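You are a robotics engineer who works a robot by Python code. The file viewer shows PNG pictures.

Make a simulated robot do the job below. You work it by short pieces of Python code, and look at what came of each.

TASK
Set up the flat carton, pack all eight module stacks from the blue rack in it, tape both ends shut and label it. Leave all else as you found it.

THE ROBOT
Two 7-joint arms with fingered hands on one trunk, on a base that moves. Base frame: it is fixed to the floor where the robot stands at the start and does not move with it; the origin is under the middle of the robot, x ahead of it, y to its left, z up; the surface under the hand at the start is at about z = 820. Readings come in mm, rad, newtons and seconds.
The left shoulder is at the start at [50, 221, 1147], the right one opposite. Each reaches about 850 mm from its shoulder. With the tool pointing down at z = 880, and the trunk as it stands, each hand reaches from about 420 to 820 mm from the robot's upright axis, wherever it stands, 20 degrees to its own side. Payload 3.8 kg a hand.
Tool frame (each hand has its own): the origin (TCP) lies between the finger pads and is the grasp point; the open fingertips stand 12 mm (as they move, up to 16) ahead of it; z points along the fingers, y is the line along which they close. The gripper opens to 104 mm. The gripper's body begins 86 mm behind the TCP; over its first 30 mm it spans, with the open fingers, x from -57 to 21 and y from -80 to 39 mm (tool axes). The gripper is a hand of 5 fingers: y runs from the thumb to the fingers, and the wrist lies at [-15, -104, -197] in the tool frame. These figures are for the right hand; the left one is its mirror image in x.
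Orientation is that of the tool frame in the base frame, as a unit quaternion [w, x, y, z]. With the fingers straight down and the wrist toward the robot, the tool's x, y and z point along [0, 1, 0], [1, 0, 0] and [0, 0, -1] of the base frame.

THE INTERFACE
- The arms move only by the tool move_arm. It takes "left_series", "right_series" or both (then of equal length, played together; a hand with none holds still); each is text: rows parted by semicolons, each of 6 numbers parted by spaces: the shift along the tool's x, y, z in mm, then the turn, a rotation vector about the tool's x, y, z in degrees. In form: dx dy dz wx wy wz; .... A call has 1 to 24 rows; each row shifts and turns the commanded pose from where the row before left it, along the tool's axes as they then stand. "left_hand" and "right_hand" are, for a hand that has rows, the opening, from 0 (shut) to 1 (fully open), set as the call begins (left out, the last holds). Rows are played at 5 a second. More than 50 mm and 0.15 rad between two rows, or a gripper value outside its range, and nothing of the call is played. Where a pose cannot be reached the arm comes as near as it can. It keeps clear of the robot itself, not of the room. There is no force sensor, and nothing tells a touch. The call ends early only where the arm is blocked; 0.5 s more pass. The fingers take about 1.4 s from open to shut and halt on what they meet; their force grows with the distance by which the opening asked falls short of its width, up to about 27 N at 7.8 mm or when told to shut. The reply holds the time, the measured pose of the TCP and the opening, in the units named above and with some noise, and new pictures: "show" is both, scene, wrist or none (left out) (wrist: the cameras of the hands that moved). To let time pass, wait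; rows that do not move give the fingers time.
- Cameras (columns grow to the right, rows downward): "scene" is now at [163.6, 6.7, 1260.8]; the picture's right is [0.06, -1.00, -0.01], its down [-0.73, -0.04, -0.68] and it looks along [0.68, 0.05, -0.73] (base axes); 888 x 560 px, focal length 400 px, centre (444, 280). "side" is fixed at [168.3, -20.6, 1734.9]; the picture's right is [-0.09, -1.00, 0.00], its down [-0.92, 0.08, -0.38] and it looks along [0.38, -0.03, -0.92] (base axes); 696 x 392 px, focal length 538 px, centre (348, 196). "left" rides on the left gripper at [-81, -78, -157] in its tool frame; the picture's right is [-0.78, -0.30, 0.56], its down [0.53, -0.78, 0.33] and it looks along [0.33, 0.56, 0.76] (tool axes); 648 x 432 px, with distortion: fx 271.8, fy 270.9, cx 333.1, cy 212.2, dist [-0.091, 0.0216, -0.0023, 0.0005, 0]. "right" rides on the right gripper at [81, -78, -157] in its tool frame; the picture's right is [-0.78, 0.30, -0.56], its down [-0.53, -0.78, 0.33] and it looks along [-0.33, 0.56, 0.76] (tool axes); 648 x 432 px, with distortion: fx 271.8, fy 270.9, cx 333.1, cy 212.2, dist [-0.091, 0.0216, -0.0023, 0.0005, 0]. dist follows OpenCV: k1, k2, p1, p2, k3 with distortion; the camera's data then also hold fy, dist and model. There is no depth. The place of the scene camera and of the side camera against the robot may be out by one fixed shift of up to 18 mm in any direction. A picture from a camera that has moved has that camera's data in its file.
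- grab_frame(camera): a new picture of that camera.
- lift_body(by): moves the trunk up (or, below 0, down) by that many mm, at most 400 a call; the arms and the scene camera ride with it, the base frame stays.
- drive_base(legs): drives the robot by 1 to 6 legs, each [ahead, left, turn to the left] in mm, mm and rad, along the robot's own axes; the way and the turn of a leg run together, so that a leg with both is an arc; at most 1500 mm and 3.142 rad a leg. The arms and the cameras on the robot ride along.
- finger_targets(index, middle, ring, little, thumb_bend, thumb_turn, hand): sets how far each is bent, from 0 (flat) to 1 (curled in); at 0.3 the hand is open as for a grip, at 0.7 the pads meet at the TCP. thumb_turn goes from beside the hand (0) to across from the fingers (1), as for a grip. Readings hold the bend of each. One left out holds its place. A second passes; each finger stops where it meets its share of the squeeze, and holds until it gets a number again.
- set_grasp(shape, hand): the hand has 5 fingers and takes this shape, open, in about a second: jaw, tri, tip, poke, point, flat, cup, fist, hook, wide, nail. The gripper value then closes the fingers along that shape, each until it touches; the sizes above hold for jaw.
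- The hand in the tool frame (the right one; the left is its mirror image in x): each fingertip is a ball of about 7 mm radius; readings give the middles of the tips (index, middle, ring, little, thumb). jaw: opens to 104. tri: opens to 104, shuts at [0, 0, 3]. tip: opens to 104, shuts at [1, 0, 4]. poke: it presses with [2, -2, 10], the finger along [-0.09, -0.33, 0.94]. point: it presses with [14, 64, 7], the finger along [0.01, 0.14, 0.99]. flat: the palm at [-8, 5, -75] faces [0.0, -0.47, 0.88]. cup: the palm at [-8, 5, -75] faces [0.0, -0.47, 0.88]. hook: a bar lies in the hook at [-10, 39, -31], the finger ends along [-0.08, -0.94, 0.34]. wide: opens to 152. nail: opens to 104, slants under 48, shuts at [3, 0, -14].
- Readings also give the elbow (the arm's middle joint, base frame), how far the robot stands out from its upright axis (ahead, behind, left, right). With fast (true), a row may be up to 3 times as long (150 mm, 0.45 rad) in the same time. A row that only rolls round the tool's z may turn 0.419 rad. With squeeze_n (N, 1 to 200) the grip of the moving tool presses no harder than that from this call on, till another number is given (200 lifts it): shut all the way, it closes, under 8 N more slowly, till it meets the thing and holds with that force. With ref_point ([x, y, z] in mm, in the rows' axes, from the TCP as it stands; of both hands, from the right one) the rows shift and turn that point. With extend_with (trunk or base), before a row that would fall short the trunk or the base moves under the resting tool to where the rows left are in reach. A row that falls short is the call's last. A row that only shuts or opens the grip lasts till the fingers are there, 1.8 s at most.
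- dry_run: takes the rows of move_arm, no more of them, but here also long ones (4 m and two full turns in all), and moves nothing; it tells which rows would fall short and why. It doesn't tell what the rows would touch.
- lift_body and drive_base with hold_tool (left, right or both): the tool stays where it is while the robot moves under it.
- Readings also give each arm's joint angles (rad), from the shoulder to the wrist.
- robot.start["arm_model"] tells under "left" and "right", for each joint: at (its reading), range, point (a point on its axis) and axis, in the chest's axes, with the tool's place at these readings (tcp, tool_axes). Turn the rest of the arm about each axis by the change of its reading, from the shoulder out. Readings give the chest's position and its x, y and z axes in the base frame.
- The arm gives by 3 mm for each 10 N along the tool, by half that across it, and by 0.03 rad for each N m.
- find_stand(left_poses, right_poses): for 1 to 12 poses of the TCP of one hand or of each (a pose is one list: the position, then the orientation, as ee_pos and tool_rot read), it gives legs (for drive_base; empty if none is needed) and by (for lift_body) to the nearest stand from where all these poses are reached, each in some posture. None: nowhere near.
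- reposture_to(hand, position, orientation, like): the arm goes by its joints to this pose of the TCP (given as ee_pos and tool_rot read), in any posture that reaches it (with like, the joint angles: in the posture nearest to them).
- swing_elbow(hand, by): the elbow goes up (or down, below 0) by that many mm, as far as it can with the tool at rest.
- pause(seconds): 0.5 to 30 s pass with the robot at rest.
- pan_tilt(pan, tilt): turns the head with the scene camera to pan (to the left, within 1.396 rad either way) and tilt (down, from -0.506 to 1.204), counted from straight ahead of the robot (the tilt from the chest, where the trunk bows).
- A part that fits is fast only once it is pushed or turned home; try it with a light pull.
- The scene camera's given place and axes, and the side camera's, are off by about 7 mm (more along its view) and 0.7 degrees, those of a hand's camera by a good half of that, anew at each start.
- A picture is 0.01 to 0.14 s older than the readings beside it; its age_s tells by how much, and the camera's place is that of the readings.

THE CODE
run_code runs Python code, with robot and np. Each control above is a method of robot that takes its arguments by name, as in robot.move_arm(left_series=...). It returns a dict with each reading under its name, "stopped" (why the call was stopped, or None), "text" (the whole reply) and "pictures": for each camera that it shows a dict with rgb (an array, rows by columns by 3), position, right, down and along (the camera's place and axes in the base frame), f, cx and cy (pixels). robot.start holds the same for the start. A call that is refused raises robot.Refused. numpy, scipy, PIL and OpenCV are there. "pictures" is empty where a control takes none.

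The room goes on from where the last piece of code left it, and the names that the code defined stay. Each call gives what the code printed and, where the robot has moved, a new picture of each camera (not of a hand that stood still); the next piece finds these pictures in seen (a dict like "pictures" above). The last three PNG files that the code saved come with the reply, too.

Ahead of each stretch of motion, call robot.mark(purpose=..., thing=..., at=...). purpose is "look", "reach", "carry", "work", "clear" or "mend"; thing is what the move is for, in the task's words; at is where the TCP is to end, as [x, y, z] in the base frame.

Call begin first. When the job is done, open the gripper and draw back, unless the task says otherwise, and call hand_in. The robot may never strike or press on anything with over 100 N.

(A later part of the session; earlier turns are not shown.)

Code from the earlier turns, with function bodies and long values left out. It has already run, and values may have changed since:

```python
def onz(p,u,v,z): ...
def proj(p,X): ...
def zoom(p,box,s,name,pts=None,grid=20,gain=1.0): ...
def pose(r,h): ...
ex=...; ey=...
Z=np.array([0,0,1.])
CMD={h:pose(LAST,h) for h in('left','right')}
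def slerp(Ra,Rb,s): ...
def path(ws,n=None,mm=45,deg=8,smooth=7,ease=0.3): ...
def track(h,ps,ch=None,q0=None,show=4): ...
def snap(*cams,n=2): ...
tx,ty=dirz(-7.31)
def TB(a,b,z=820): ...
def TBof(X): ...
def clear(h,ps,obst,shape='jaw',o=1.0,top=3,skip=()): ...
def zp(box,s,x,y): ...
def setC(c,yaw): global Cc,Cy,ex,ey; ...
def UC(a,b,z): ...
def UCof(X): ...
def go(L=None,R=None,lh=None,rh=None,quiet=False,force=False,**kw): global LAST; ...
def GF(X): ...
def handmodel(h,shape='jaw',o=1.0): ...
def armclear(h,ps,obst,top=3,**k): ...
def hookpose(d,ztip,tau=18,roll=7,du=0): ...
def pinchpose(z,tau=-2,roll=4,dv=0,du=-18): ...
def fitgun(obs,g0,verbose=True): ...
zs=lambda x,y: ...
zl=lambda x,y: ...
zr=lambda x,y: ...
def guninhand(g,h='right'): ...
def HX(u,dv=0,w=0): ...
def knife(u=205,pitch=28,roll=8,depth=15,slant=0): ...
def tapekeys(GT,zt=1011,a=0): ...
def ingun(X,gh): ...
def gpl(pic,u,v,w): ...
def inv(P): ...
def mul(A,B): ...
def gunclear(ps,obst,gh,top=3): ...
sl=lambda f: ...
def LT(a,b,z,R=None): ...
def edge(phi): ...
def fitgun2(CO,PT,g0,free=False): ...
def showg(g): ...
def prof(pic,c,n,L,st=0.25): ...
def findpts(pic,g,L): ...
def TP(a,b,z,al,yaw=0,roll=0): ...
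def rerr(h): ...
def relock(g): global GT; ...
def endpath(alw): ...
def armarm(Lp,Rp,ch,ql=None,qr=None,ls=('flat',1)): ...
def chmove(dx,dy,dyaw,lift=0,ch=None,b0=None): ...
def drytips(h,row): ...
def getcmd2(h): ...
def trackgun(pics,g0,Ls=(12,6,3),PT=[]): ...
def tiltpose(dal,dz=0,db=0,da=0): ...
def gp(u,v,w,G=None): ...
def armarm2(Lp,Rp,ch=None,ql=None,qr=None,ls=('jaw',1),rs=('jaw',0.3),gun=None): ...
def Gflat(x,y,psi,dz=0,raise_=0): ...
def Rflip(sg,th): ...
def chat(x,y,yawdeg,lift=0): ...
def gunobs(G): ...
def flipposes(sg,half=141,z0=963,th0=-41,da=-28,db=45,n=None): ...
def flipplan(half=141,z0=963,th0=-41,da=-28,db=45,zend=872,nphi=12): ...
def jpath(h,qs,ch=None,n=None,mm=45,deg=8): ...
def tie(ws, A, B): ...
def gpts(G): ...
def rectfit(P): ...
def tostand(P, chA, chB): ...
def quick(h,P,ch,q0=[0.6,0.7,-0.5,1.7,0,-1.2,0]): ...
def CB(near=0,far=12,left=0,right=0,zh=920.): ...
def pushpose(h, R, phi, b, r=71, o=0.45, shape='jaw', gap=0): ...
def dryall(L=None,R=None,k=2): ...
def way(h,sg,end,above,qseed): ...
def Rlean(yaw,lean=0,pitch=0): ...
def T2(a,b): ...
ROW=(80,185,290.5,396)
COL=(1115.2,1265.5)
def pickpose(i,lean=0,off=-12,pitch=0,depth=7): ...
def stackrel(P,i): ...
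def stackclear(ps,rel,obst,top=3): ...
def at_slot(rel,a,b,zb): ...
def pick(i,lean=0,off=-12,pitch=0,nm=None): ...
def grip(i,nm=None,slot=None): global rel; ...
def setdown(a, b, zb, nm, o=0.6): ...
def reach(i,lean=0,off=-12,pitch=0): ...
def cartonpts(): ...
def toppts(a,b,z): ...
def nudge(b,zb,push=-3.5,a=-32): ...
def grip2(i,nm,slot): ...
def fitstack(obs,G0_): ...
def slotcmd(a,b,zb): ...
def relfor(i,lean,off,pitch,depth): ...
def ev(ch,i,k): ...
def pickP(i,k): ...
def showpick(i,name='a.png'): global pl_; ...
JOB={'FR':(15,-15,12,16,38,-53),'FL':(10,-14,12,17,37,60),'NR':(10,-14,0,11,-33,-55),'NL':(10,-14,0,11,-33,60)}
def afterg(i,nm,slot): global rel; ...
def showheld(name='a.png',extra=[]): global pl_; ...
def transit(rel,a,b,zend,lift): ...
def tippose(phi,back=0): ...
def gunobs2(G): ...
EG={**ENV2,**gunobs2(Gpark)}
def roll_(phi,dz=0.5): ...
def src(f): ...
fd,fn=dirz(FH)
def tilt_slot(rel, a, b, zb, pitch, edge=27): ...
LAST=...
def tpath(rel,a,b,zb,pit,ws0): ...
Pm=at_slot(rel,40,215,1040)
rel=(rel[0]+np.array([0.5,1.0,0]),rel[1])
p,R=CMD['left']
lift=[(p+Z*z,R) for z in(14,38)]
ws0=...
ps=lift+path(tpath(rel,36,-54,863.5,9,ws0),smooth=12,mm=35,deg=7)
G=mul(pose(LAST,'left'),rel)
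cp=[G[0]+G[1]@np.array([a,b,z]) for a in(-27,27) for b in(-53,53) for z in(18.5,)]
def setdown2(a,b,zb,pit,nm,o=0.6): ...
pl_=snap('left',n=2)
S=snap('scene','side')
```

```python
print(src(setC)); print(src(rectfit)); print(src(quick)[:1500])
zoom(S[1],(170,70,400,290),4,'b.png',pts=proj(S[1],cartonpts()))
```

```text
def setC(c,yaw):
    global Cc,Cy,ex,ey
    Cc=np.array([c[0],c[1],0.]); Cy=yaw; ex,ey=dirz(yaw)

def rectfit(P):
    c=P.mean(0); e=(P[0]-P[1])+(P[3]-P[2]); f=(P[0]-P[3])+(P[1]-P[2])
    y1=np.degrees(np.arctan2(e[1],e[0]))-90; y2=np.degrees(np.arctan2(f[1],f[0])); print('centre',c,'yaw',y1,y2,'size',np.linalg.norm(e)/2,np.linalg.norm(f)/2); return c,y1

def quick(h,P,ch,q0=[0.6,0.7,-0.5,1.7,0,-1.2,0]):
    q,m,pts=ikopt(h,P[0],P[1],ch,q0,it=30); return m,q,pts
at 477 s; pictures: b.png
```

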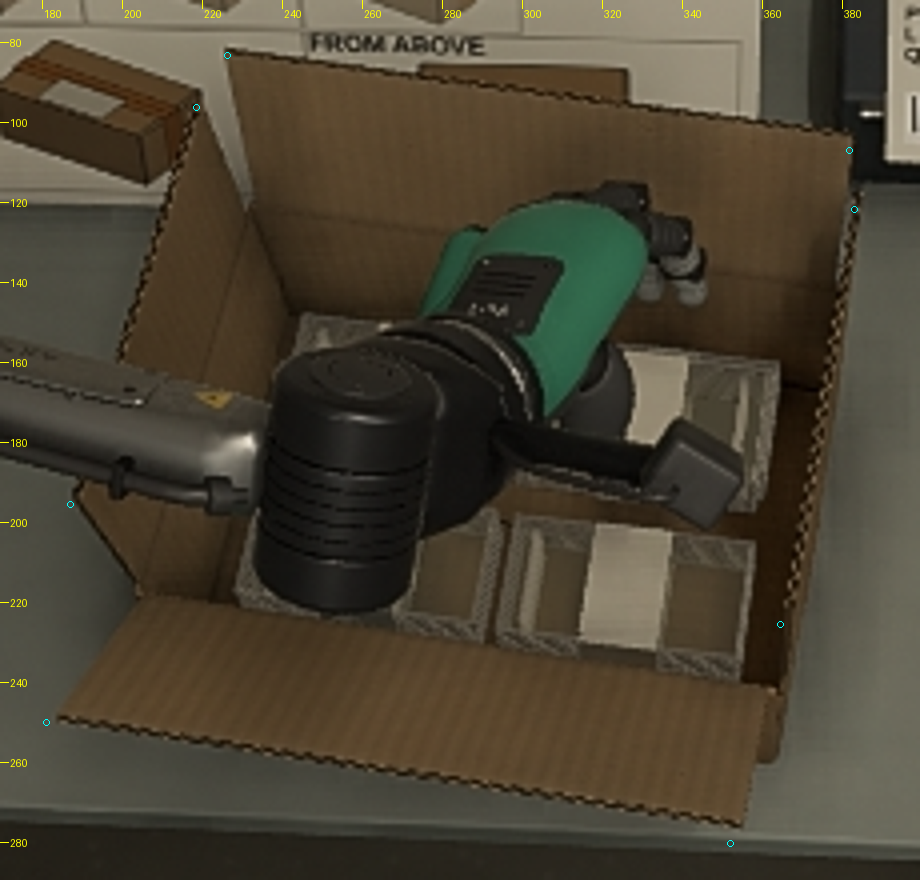

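```python
def refit(pic,pairs):
    # pairs: (old pixel, new pixel, z)
    A=np.array([onz(pic,*o,z)[:2] for o,n,z in pairs]); B=np.array([onz(pic,*n,z)[:2] for o,n,z in pairs])
    a0,b0=A.mean(0),B.mean(0); H=(A-a0).T@(B-b0); th=np.arctan2(H[0,1]-H[1,0],H[0,0]+H[1,1]); Q=np.array([[np.cos(th),-np.sin(th)],[np.sin(th),np.cos(th)]])
    c=b0+Q@(Cc[:2]-a0); print('new centre',c,'yaw',Cy+np.degrees(th),'res',np.abs((A-a0)@Q.T+b0-B).max()); return c,Cy+np.degrees(th)
c,y=refit(S[1],[((227.5,83.5),(227,82),1014),((383.3,109.2),(383.3,103.3),1014),((181.3,249.5),(184.3,249.2),984),((351.3,280),(355.8,276.2),984)])
setC(c,y); OB={**EG,**CB(near=48,far=12,zh=923)}
for (x,yy,z) in [(527,372,900.5),(590,518,900.5),(442,415,900.5),(637,581,864),(543,624,864),(716,757,864),(606,800,864)]:
    print(UCof(onz(pl_,*zp((180,130,560,432),3,x,yy),z)))
JOB.update({'NR':(15,-15,0,16,-33,-55),'FL':(9,-15,0,16,30,60),'NL':(9,-15,0,16,-33,60)})
def reach2(i,k):
    Pk=pickP(i,k); S_=CMD['left']; a,b,z=UCof(S_[0]); tb=COL[i%2]
    ws=[S_,(UC(a*.5,20 if b<0 else 45,1038),slerp(S_[1],Pk[1],.15)),(UC(15,130,1054),slerp(S_[1],Pk[1],.3)),(UC(25,230,1045),slerp(S_[1],Pk[1],.4)),(TB((ROW[i//2]+170)/2,(tb+700)/2+30,1000),slerp(S_[1],Pk[1],.8)),(Pk[0]+Z*71-ty*25,Pk[1]),(Pk[0]+Z*44,Pk[1]),Pk]
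    return Pk,path(ws,smooth=10)
for i in (5,6,7):
  for k in ('NR','FL'):
    Pk,ps=reach2(i,k); print(i,k,len(ps),track('left',ps,show=0)[1:]); clear('left',ps[:-3],OB,'jaw',0.75); armclear('left',ps,OB)
```

```text
new centre [542.7  49.3] yaw -13.44757260392137 res 2.124915848550927
[ 60.9 -68.4 900.5]
[  4.9 -69.7 900.5]
[ 59.7 -35.6 900.5]
[ -5.9 -72.  864. ]
[ -6.7 -38.2 864. ]
[-60.4 -73.3 864. ]
[-60.3 -39.3 864. ]
5 NR 26 (np.float64(0.014594871834829548), np.float64(0.0639214743122225))
left clear: [((27, 'thumb', 5), 'leftF'), ((31, 'ring', 0), 'farF'), ((38, 'ring', 22), 'rack')]
left arm clear: [((113, 7, 0), 'leftF'), ((114, 9, 25), 'rack'), ((126, 9, 0), 'nearF')]
5 FL 26 (np.float64(0.008911508546377121), np.float64(0.06460989758781244))
left clear: [((26, 'thumb', 5), 'leftF'), ((31, 'ring', 0), 'farF'), ((39, 'mid', 22), 'rack')]
left arm clear: [((113, 7, 0), 'leftF'), ((120, 9, 25), 'rack'), ((127, 9, 0), 'nearF')]
6 NR 24 (np.float64(0.009192791078317572), np.float64(0.15987522156223344))
left clear: [((28, 'thumb', 5), 'leftF'), ((31, 'ring', 0), 'farF'), ((38, 'ring', 20), 'rack')]
left arm clear: [((113, 7, 0), 'leftF'), ((114, 9, 23), 'rack'), ((126, 9, 0), 'nearF')]
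6 FL 24 (np.float64(0.004616355034981491), np.float64(0.17073519407612991))
left clear: [((28, 'thumb', 5), 'leftF'), ((31, 'ring', 0), 'farF'), ((39, 'mid', 20), 'rack')]
left arm clear: [((113, 7, 0), 'leftF'), ((119, 9, 23), 'rack'), ((126, 9, 0), 'nearF')]
7 NR 27 (np.float64(12.049419987573055), np.float64(0.06317143450968521))
left clear: [((28, 'thumb', 5), 'leftF'), ((31, 'ring', 0), 'farF'), ((37, 'ring', 23), 'rack')]
left arm clear: [((113, 7, 0), 'leftF'), ((126, 9, 0), 'nearF'), ((127, 9, 26), 'rack')]
7 FL 27 (np.float64(1.2459450579311135), np.float64(0.09520522293122191))
left clear: [((28, 'thumb', 5), 'leftF'), ((31, 'ring', 0), 'farF'), ((38, 'mid', 23), 'rack')]
left arm clear: [((113, 7, 0), 'leftF'), ((120, 9, 26), 'rack'), ((126, 9, 0), 'nearF')]
at 477 s; pictures: none, as the robot has not moved
```

```python
def pick2(i,k,nm):
    Pk,ps=reach2(i,k)
    robot.mark(purpose='reach',thing='module stack %d in the blue rack'%nm,at=[float(x) for x in Pk[0]])
    go(L=ps,lh=0.75,quiet=True)
    P=pose(LAST,'left'); print('err',TBof(P[0])[0]-TBof(Pk[0])[0]); return Pk
Pk=pick2(5,'NR',6); showpick(5)
```

```text
err [ 1.  -3.1  2.7]
at 483 s; pictures: scene, left, side, a.png
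```

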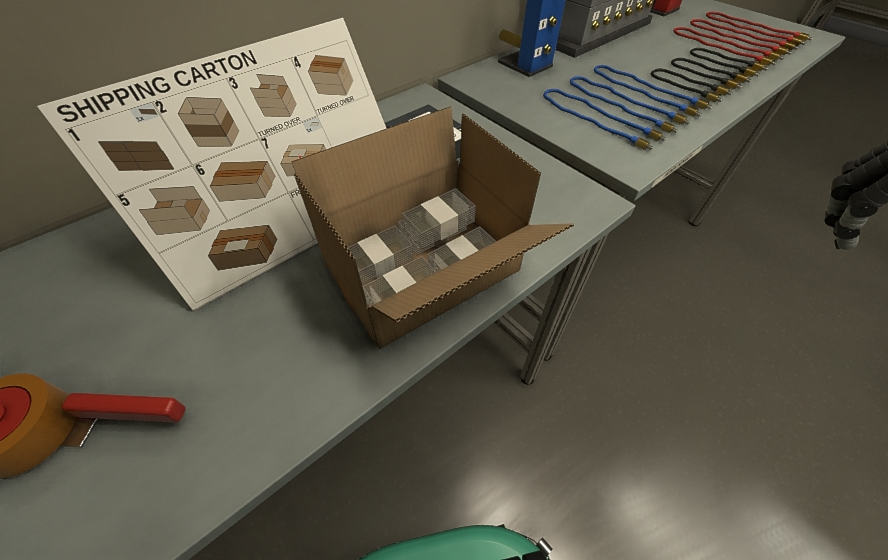

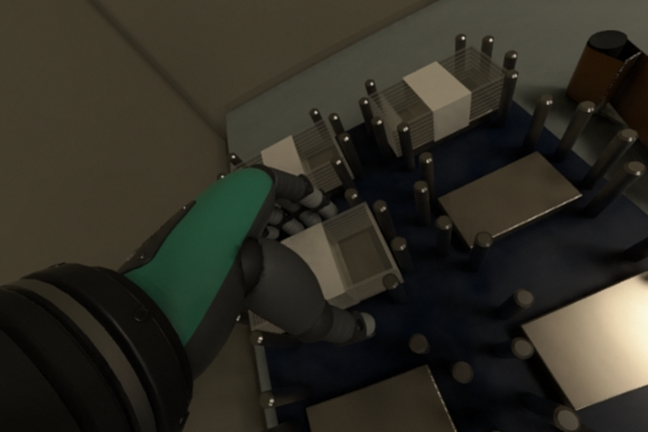

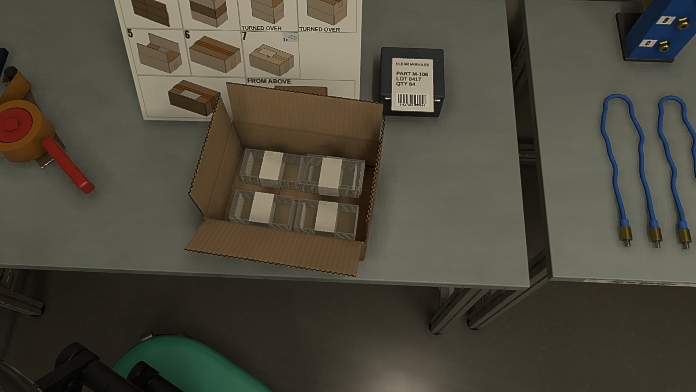

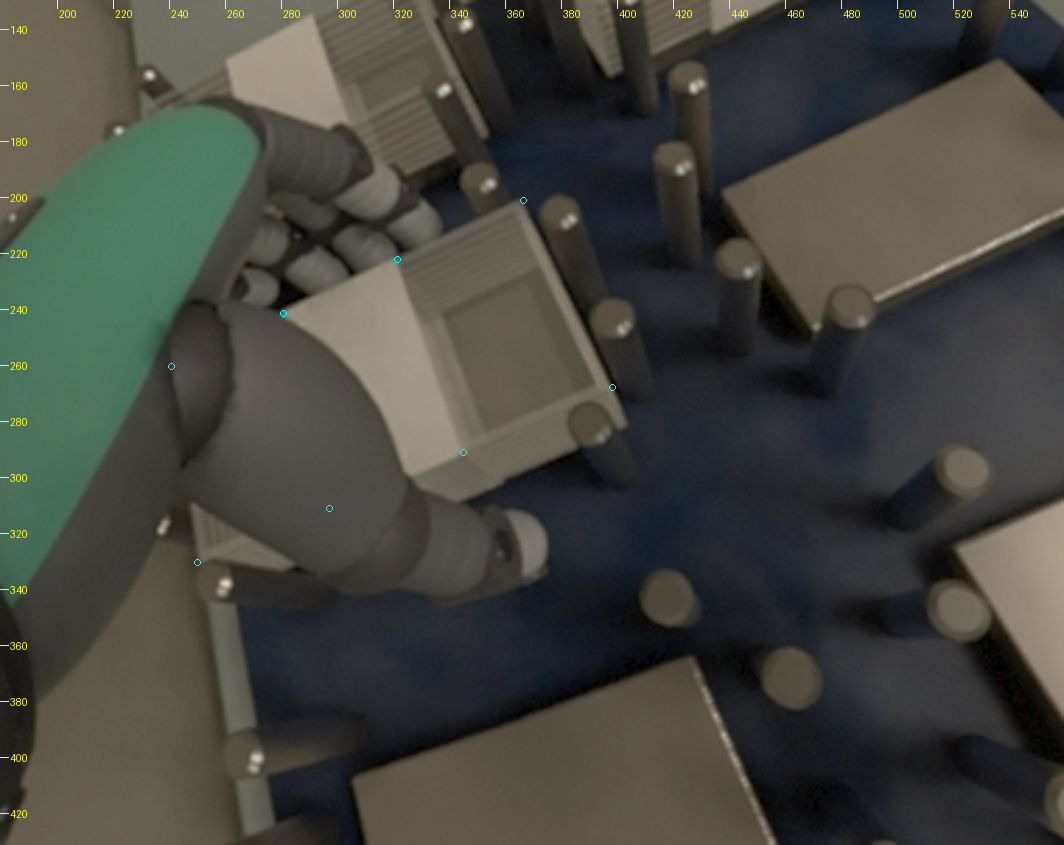

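```python
def grip3(i,nm,slot,dz=-2):
    p,R=CMD['left']; T=(p+Z*dz,R)
    go(L=[T]*3,lh=0.0,quiet=True,squeeze_n=200)
    for _ in range(2):
        if LAST['left_width']>47: globals()['LAST']=robot.pause(seconds=0.5)
    print('grip',LAST['left_width'],LAST['left_fingertips']); assert 39<LAST['left_width']<50
    return afterg(i,nm,slot)
lift=grip3(5,6,(-33,-55,863.5))
def room(rel,dz,o):
    Sx,N=handmodel('left','jaw',o); P=at_slot(rel,0,0,863.5+dz); W=np.array([UCof(P[0]+P[1]@s[:3]) for s in Sx]); r=Sx[:,3]
    def ext(zt,sg):
        h=np.maximum(W[:,2]-zt,0); ok=h<r
        if not ok.any(): return None
        return round(float((sg*W[ok,0]+np.sqrt(r[ok]**2-h[ok]**2)).max()),1)
    return ext(900.5,1),ext(923,-1),round(float((W[:,2]-r).min()),1)
for dz in (0,10,20,25,30,33): print(dz,room(rel,dz,0.47),room(rel,dz,0.58))
showheld()
```

```text
grip 45.0 [[-5.7, 30.7, 4.1], [12.2, 30.8, 4.2], [28.1, 31.3, 0.2], [40.7, 29.8, -12.0], [-1.1, -32.4, 2.4]]
shift -0.1 rel [18.6 -0.8 -2.2]
0 (55.3, 50.7, 870.6) (58.2, 53.4, 870.7)
10 (52.2, 49.9, 880.6) (55.4, 53.0, 880.7)
20 (45.4, 48.8, 890.6) (49.3, 53.0, 890.7)
25 (39.8, 48.6, 895.6) (45.0, 52.5, 895.7)
30 (None, 45.6, 900.6) (None, 49.4, 900.7)
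33 (None, 44.2, 903.6) (None, 49.3, 903.7)
at 485 s; pictures: scene, left, side, a.png
```

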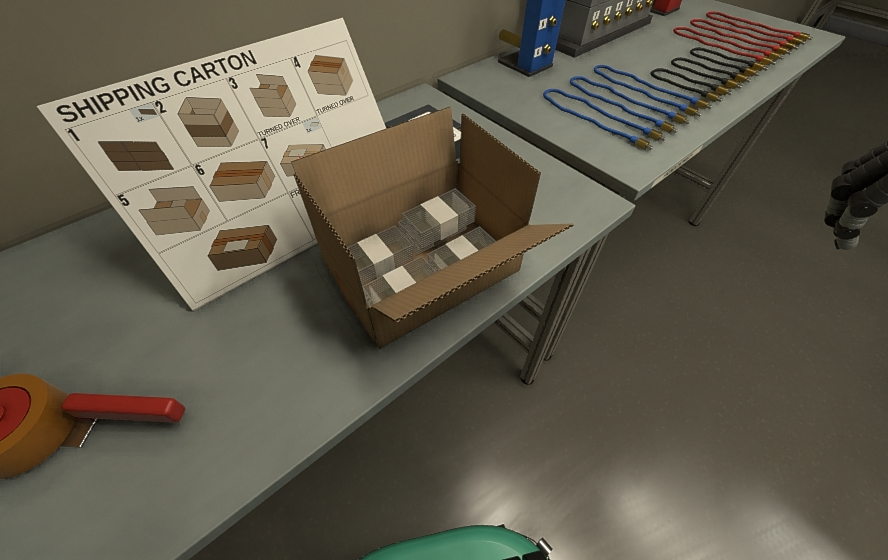

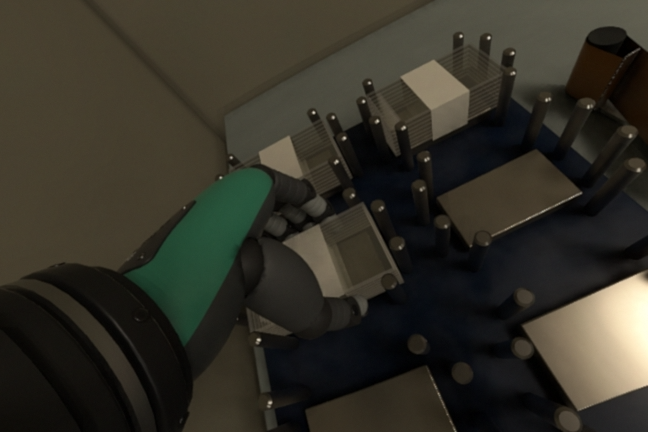

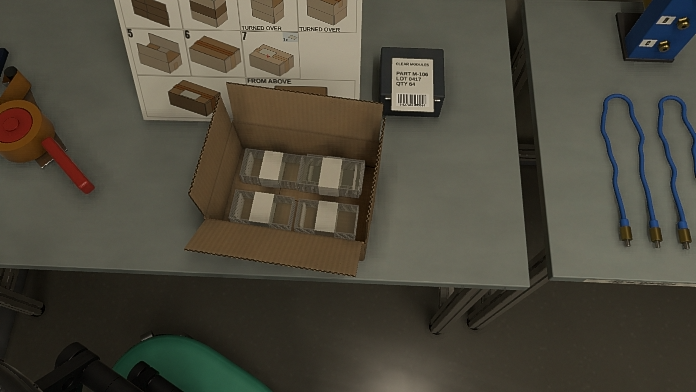

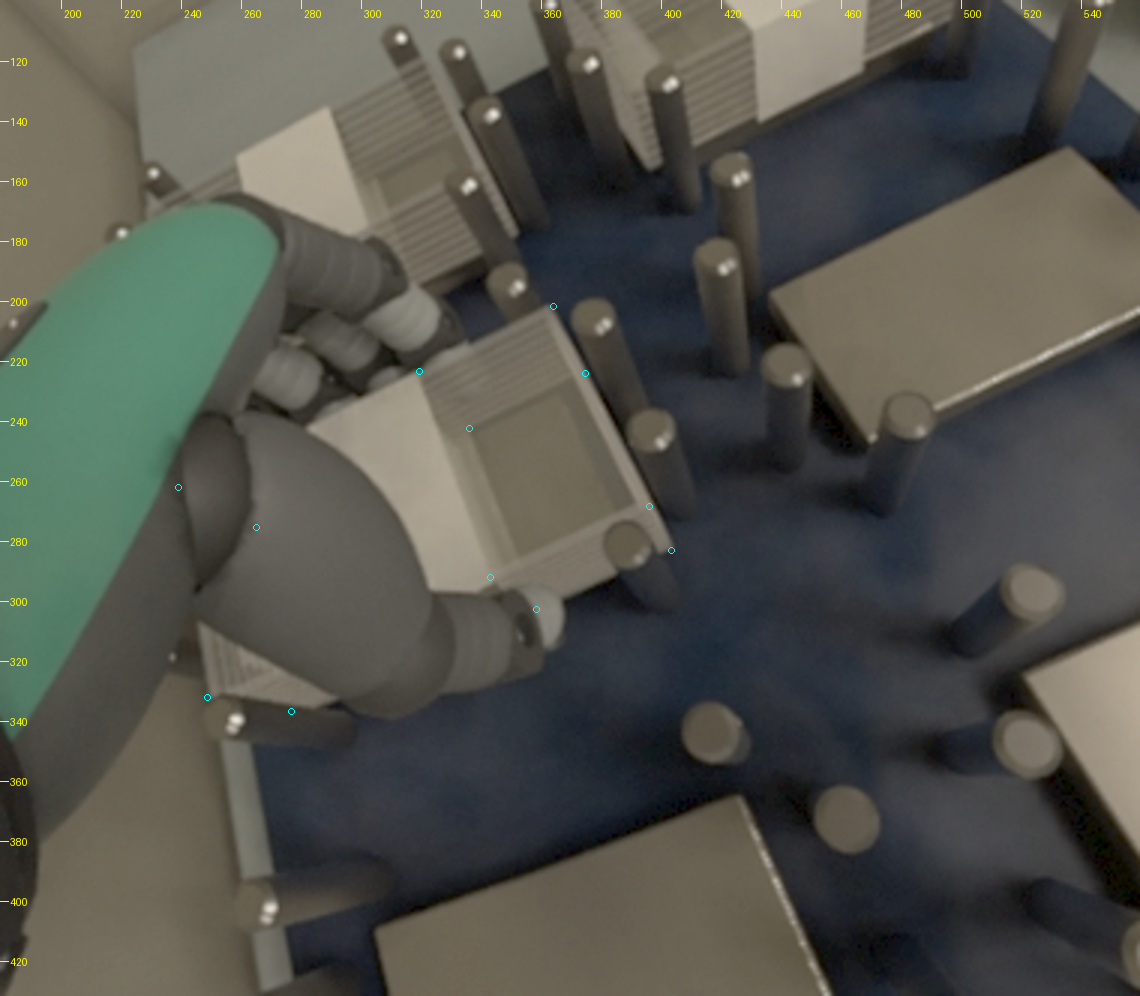

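```python
def transit2(rel,a,b,zend,lift):
    P=at_slot(rel,a,b,zend); S=lift[-1]; ta,tb,_=TBof(S[0])[0]
    ws=[S,(S[0]+Z*25-ty*12,S[1]),(TB((ta+240)/2,(tb+640)/2,1012),slerp(S[1],P[1],.4)),at_slot(rel,40,215,1040),at_slot(rel,(25+a)/2,60 if b<0 else 52,1040)]
    ws+=[at_slot(rel,a*.75,b+10 if b<0 else 48,975 if b<0 else 995),at_slot(rel,a-(4 if a>0 else -2),b,zend+25),P]
    return lift+path(ws,smooth=12,mm=38,deg=7)
ps=transit2(rel,-39,-55,863.5+40,lift)
print(len(ps),track('left',ps,show=0)[1:]); clear('left',ps[3:],OB,'jaw',0.5,4); stackclear(ps[3:],rel,OB,4); armclear('left',ps,OB)
go(L=ps)
print(LAST['left_width'],LAST['left_fingertips'])
showheld(extra=toppts(33,-53,900.5)+toppts(-34,-55,864))
S=snap('scene','side')
G=mul(pose(LAST,'left'),rel); print(UCof(G[0]-Z*18.5)); cp=[G[0]+G[1]@np.array([a,b,z]) for a in(-27,27) for b in(-53,53) for z in(18.5,)]
zoom(S[0],(280,90,600,360),3,'c.png',pts=proj(S[0],cp+toppts(33,-53,900.5)))
```

```text
35 (np.float64(0.01194273510525812), np.float64(0.2195710026479154))
left clear: [((7, 'thumb', 31), 'nearF'), ((7, 'thumb', 31), 'nearW'), ((35, 'ring', 22), 'leftF'), ((36, 'ring', 0), 'rack')]
stack clear: [((22, 31), 'rightF'), ((22, 31), 'rightW'), ((24, 31), 'nearW'), ((27, 24), 'leftF')]
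left arm clear: [((77, 9, 34), 'nearF'), ((87, 7, 34), 'leftF'), ((116, 9, 34), 'rightF')]
left [487.2 -18.8 927.3] err [-1.1 -5.5  2.7] 0.2deg w 41.6 q [1.34, -0.06, -1.56, 1.26, 0.6, -1.41, 1.88] elb [498.0, 382.0, 1144.0]
right [ 115.8  -85.9 1080.2] err [-0.2 -4.3 -1.1] 0.1deg w 32.6 q [-0.46, 0.88, 1.13, 2.14, 1.76, -1.79, -0.7] elb [-159.0, 73.0, 1078.0]
t 493.2 stopped None chest [140.0, 429.0, 1229.9] base [144.9, 424.0, -0.631]
41.6 [[-7.5, 29.9, 4.3], [11.0, 30.0, 3.7], [27.6, 29.8, -0.4], [42.3, 29.8, -12.1], [-0.4, -34.0, 2.2]]
[-38.9 -60.6 906.2]
at 493 s; pictures: scene, left, side, a.png, c.png
```

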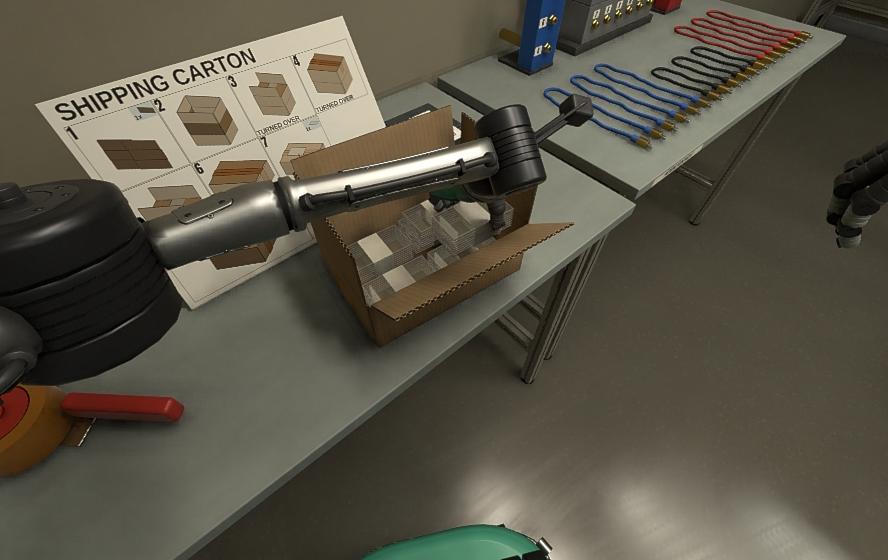

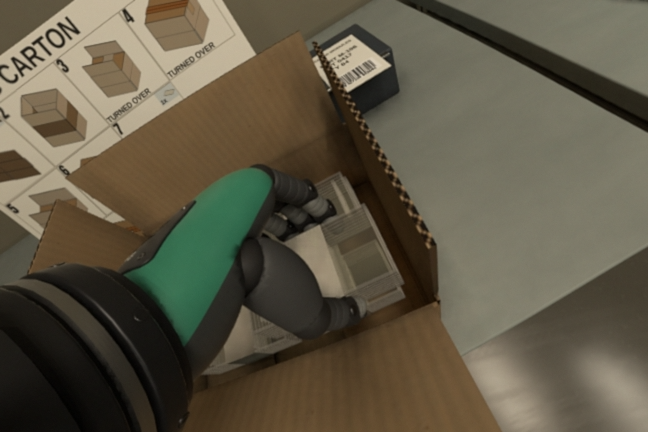

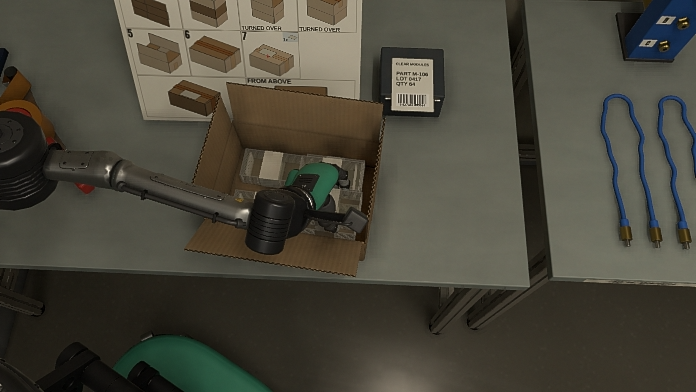

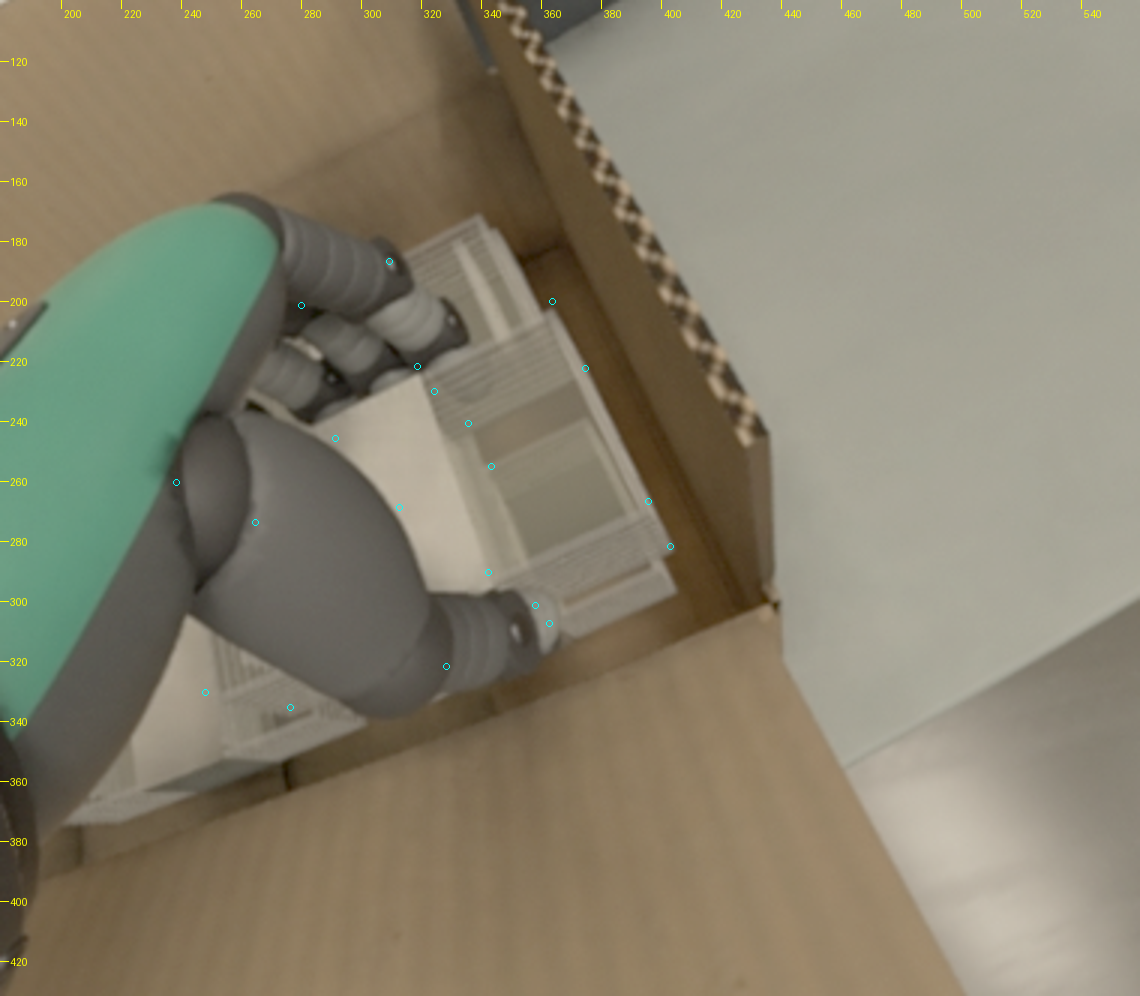

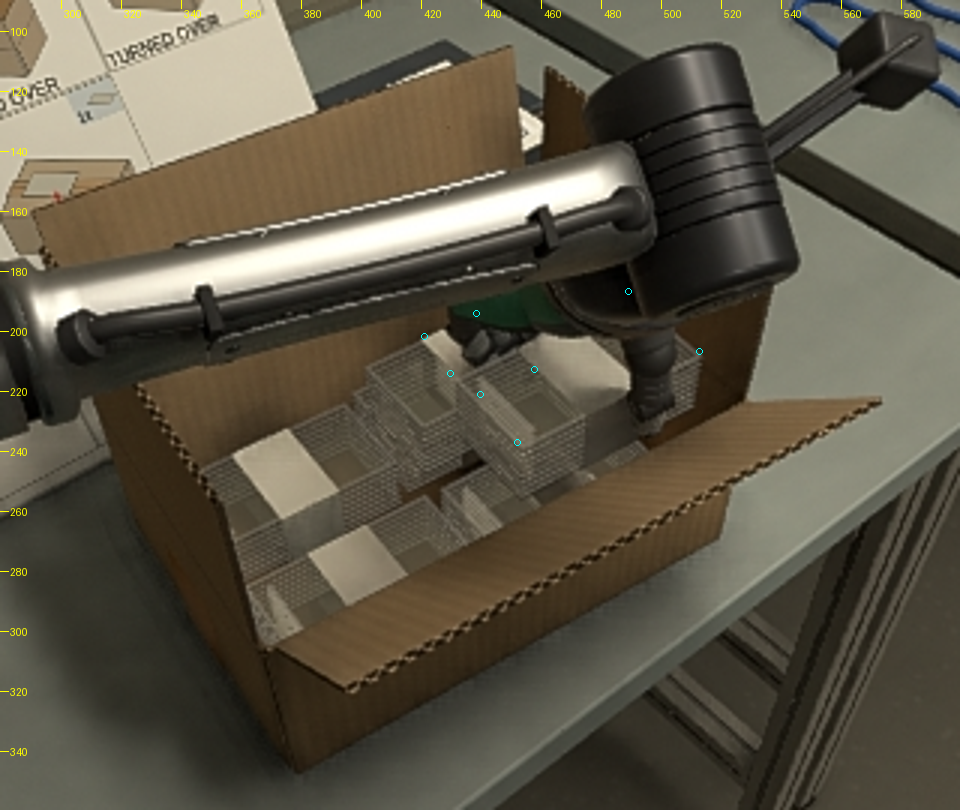

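```python
def nudge2(b,zb,push=-20,a=-35):
    e=pose(LAST,'left')[0]-CMD['left'][0]
    ps=[at_slot(rel,x,b,zb+dz) for x,dz in((-40,30),(-40,22),(-35,20),(-27,19),(push,19),(push,19),(push-9,17),(a,9))]
    go(L=[(p-e,R) for p,R in ps],quiet=True)
robot.mark(purpose='carry',thing='module stack 6 into the carton',at=[float(x) for x in at_slot(rel,-35,-57,863.5)[0]])
nudge2(-57,863.5)
print(LAST['left_width'],LAST['left_fingertips'])
showheld(extra=toppts(53,-53,900.5)+toppts(-34,-55,864))
S=snap('scene','side')
G=mul(pose(LAST,'left'),rel); print(UCof(G[0]-Z*18.5)); cp=[G[0]+G[1]@np.array([a,b,z]) for a in(-27,27) for b in(-53,53) for z in(18.5,)]
zoom(S[0],(280,90,600,360),3,'c.png',pts=proj(S[0],cp+toppts(53,-53,900.5)+cartonpts()))
```

```text
41.3 [[-7.5, 29.9, 4.3], [11.0, 30.0, 3.7], [28.3, 30.5, 1.2], [40.9, 30.0, -12.5], [-1.3, -33.5, 3.0]]
[-35.2 -54.5 870.4]
at 495 s; pictures: scene, left, side, a.png, c.png
```

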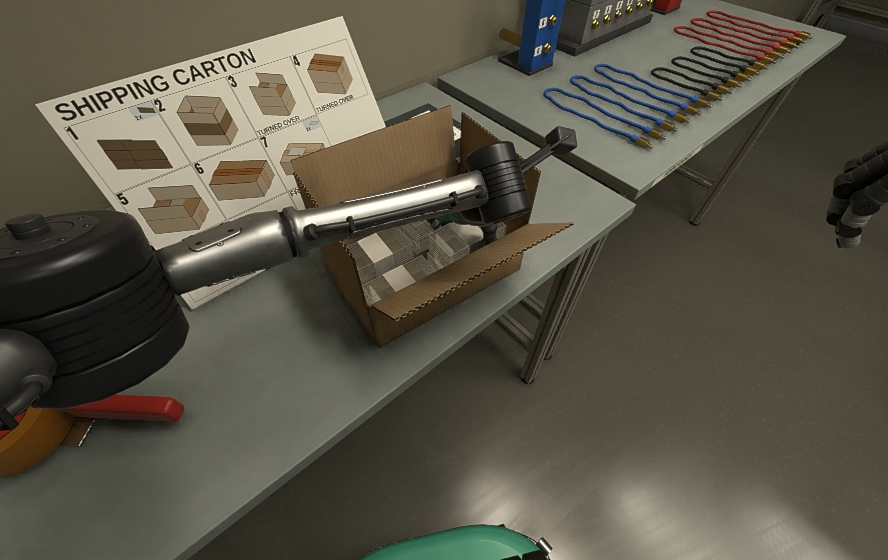

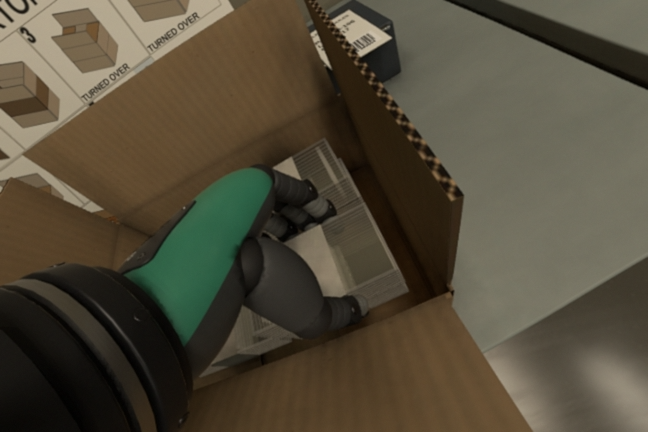

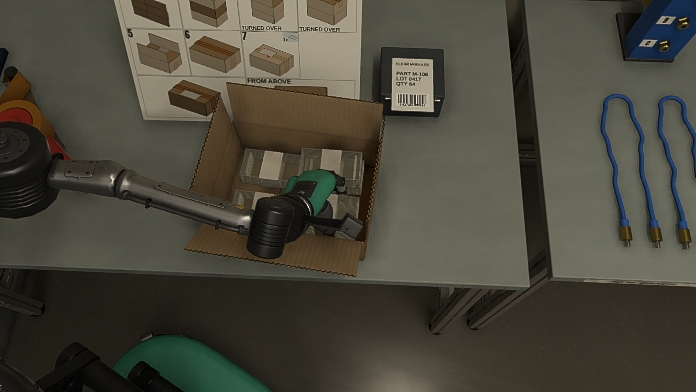

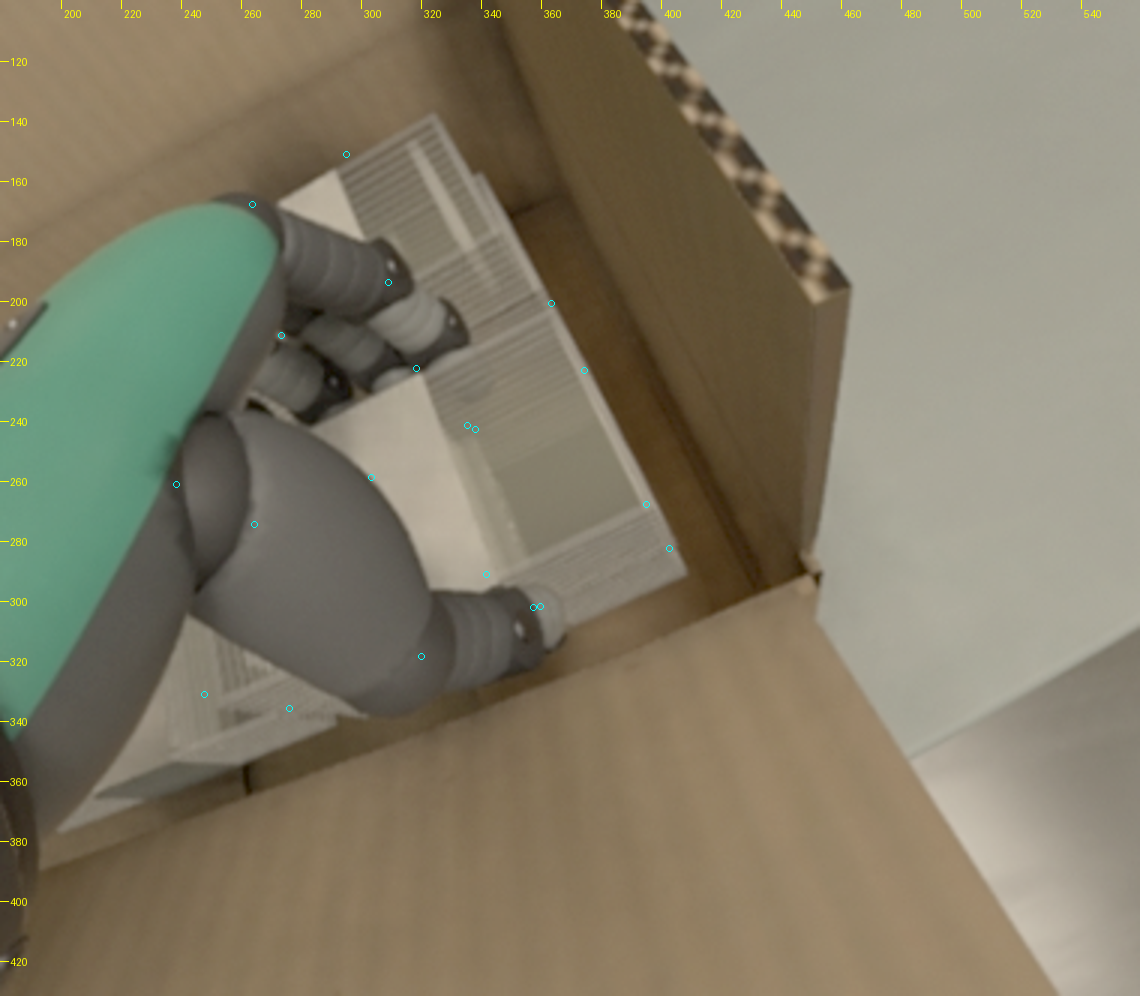

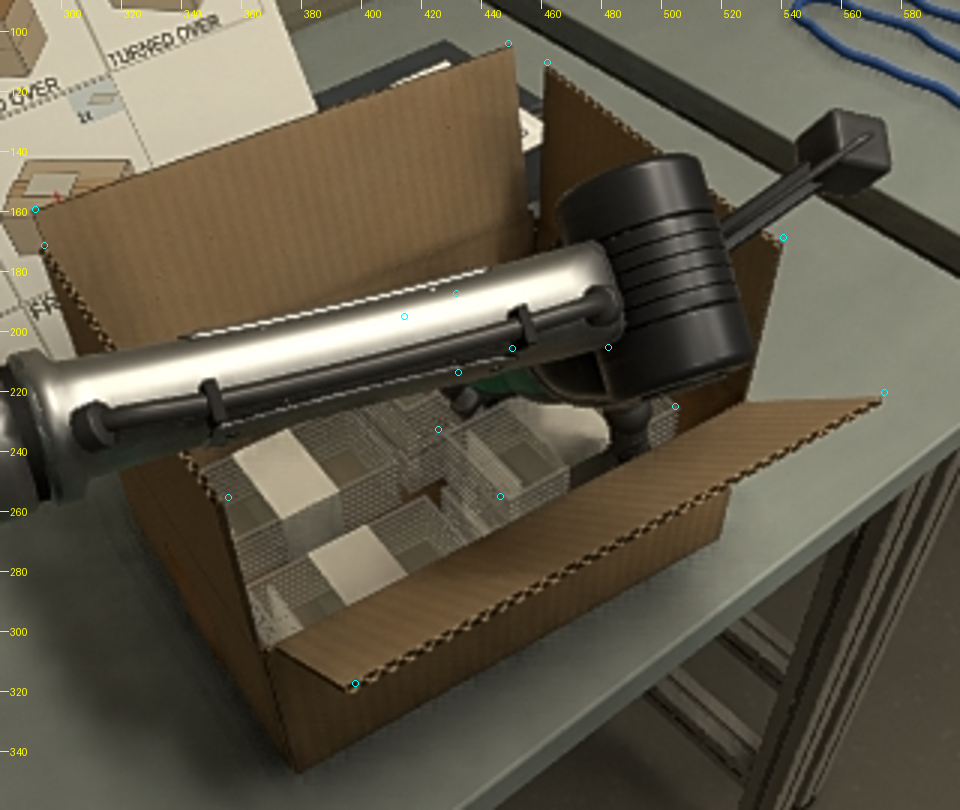

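```python
setdown(-36,-56,863.5,6,o=0.57)
pl_=snap('left',n=2); zoom(pl_,(180,130,560,432),3,'a.png',gain=1.8,pts=proj(pl_,toppts(50,-50,900.5)+toppts(-36,-56,900.5)))
S=snap('scene','side'); zoom(S[0],(280,90,600,360),3,'c.png',pts=proj(S[0],toppts(-36,-56,900.5)+cartonpts()))
for i in (6,7):
  for k in ('FL',):
    Pk,ps=reach2(i,k); print(i,k,len(ps),track('left',ps,show=0)[1:]); clear('left',ps[:-3],OB,'jaw',0.75); armclear('left',ps,OB)
```

```text
err before [-0.7 -3.   0.6] stack at [-36.5 -55.  862.4]
61.4 [[-5.8, 37.5, 3.7], [11.0, 36.4, 3.1], [28.5, 37.3, 1.0], [42.1, 39.1, -12.0], [0.5, -38.0, 3.4]]
6 FL 24 (np.float64(0.004669901361716344), np.float64(0.21572062648706547))
left clear: [((25, 'ring', 5), 'leftF'), ((40, 'mid', 20), 'rack'), ((48, 'thumb', 0), 'nearF')]
left arm clear: [((119, 9, 23), 'rack'), ((123, 7, 0), 'leftF'), ((137, 9, 0), 'nearF')]
7 FL 27 (np.float64(1.5868460712288293), np.float64(0.09471584521780363))
left clear: [((25, 'ring', 5), 'leftF'), ((38, 'mid', 23), 'rack'), ((48, 'thumb', 0), 'nearF')]
left arm clear: [((120, 9, 26), 'rack'), ((123, 7, 0), 'leftF'), ((137, 9, 0), 'nearF')]
at 499 s; pictures: scene, left, side, a.png, c.png
```

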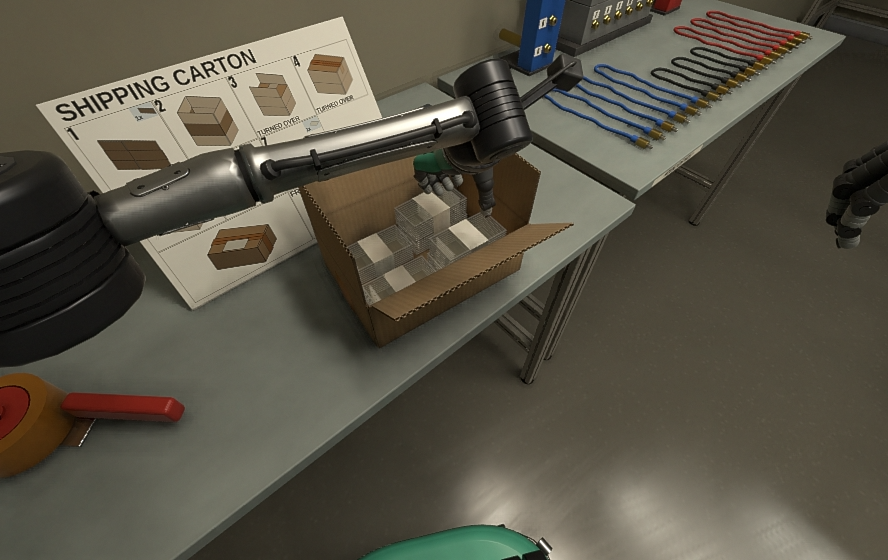

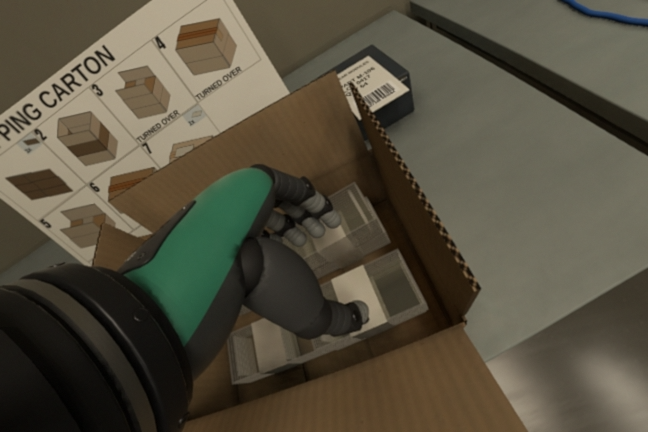

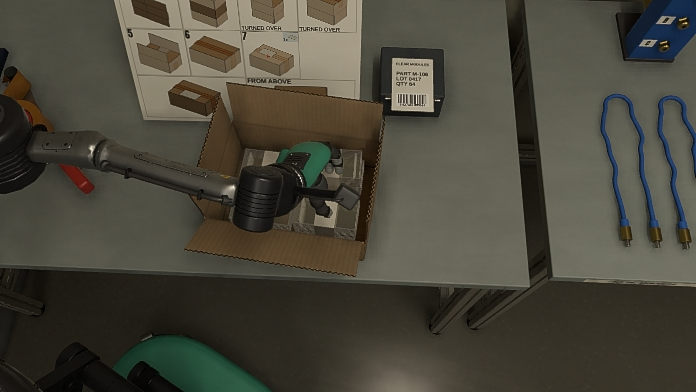

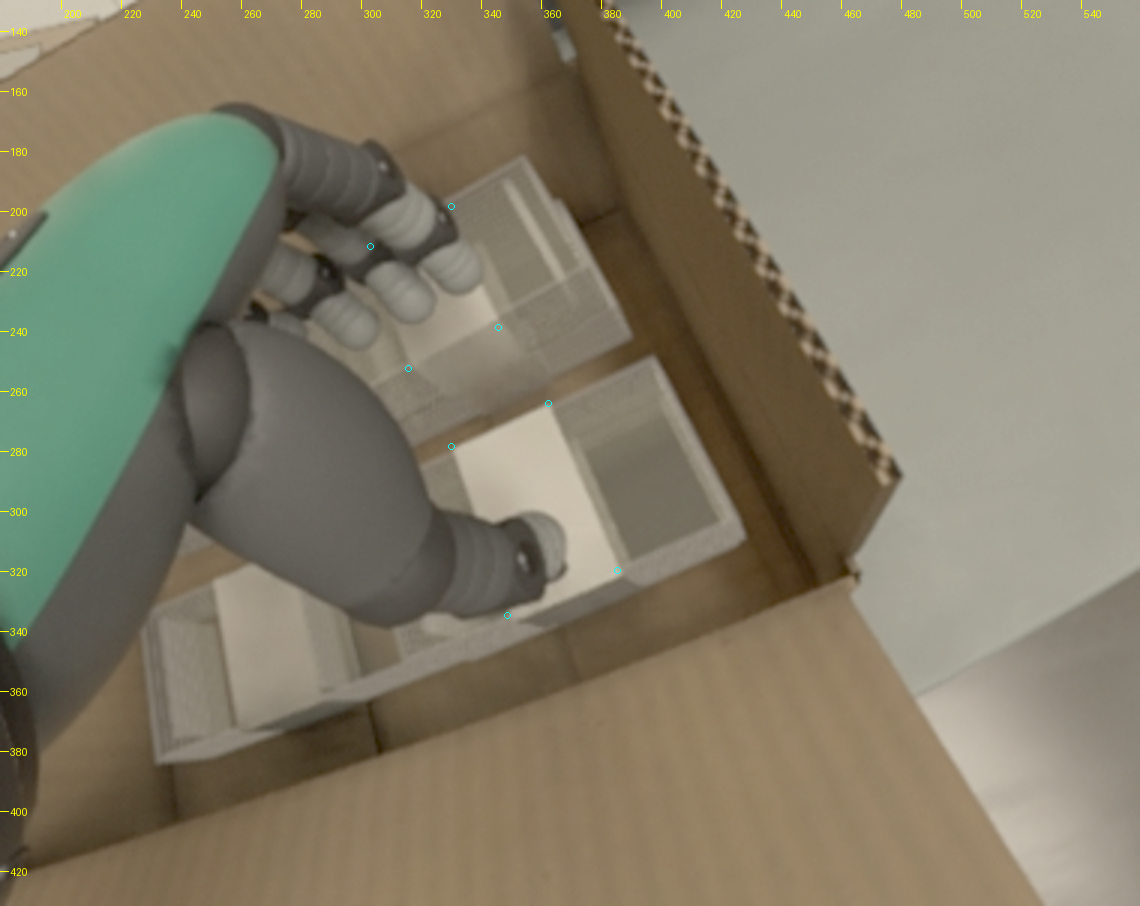

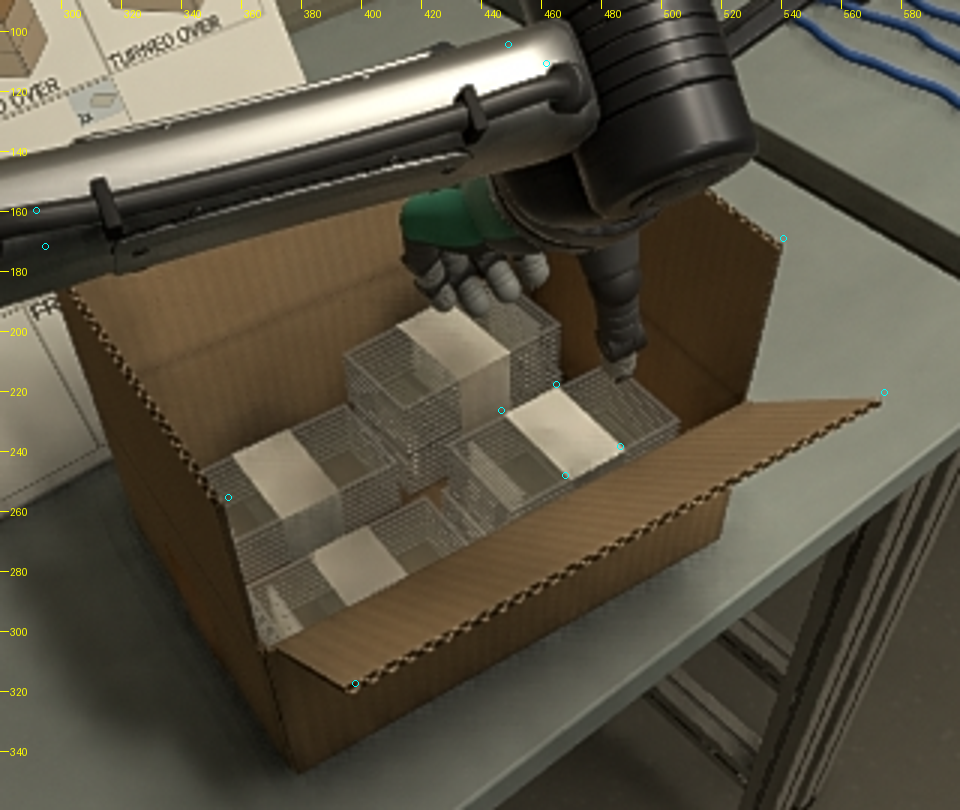

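```python
for x,y in ((345,356),(383,410),(399,326),(460,375),(510,354)): print(UCof(onz(S[0],*zp((280,90,600,360),3,x,y),900.5)))
Pk=pick2(6,'FL',7); showpick(6)
```

```text
[ 71.    6.2 900.5]
[ 25.   10.6 900.5]
[ 75.4 -29.9 900.5]
[ 24.6 -35.8 900.5]
[ 23.3 -66.5 900.5]
err [-4.  -1.8  2.9]
at 505 s; pictures: scene, left, side, a.png
```

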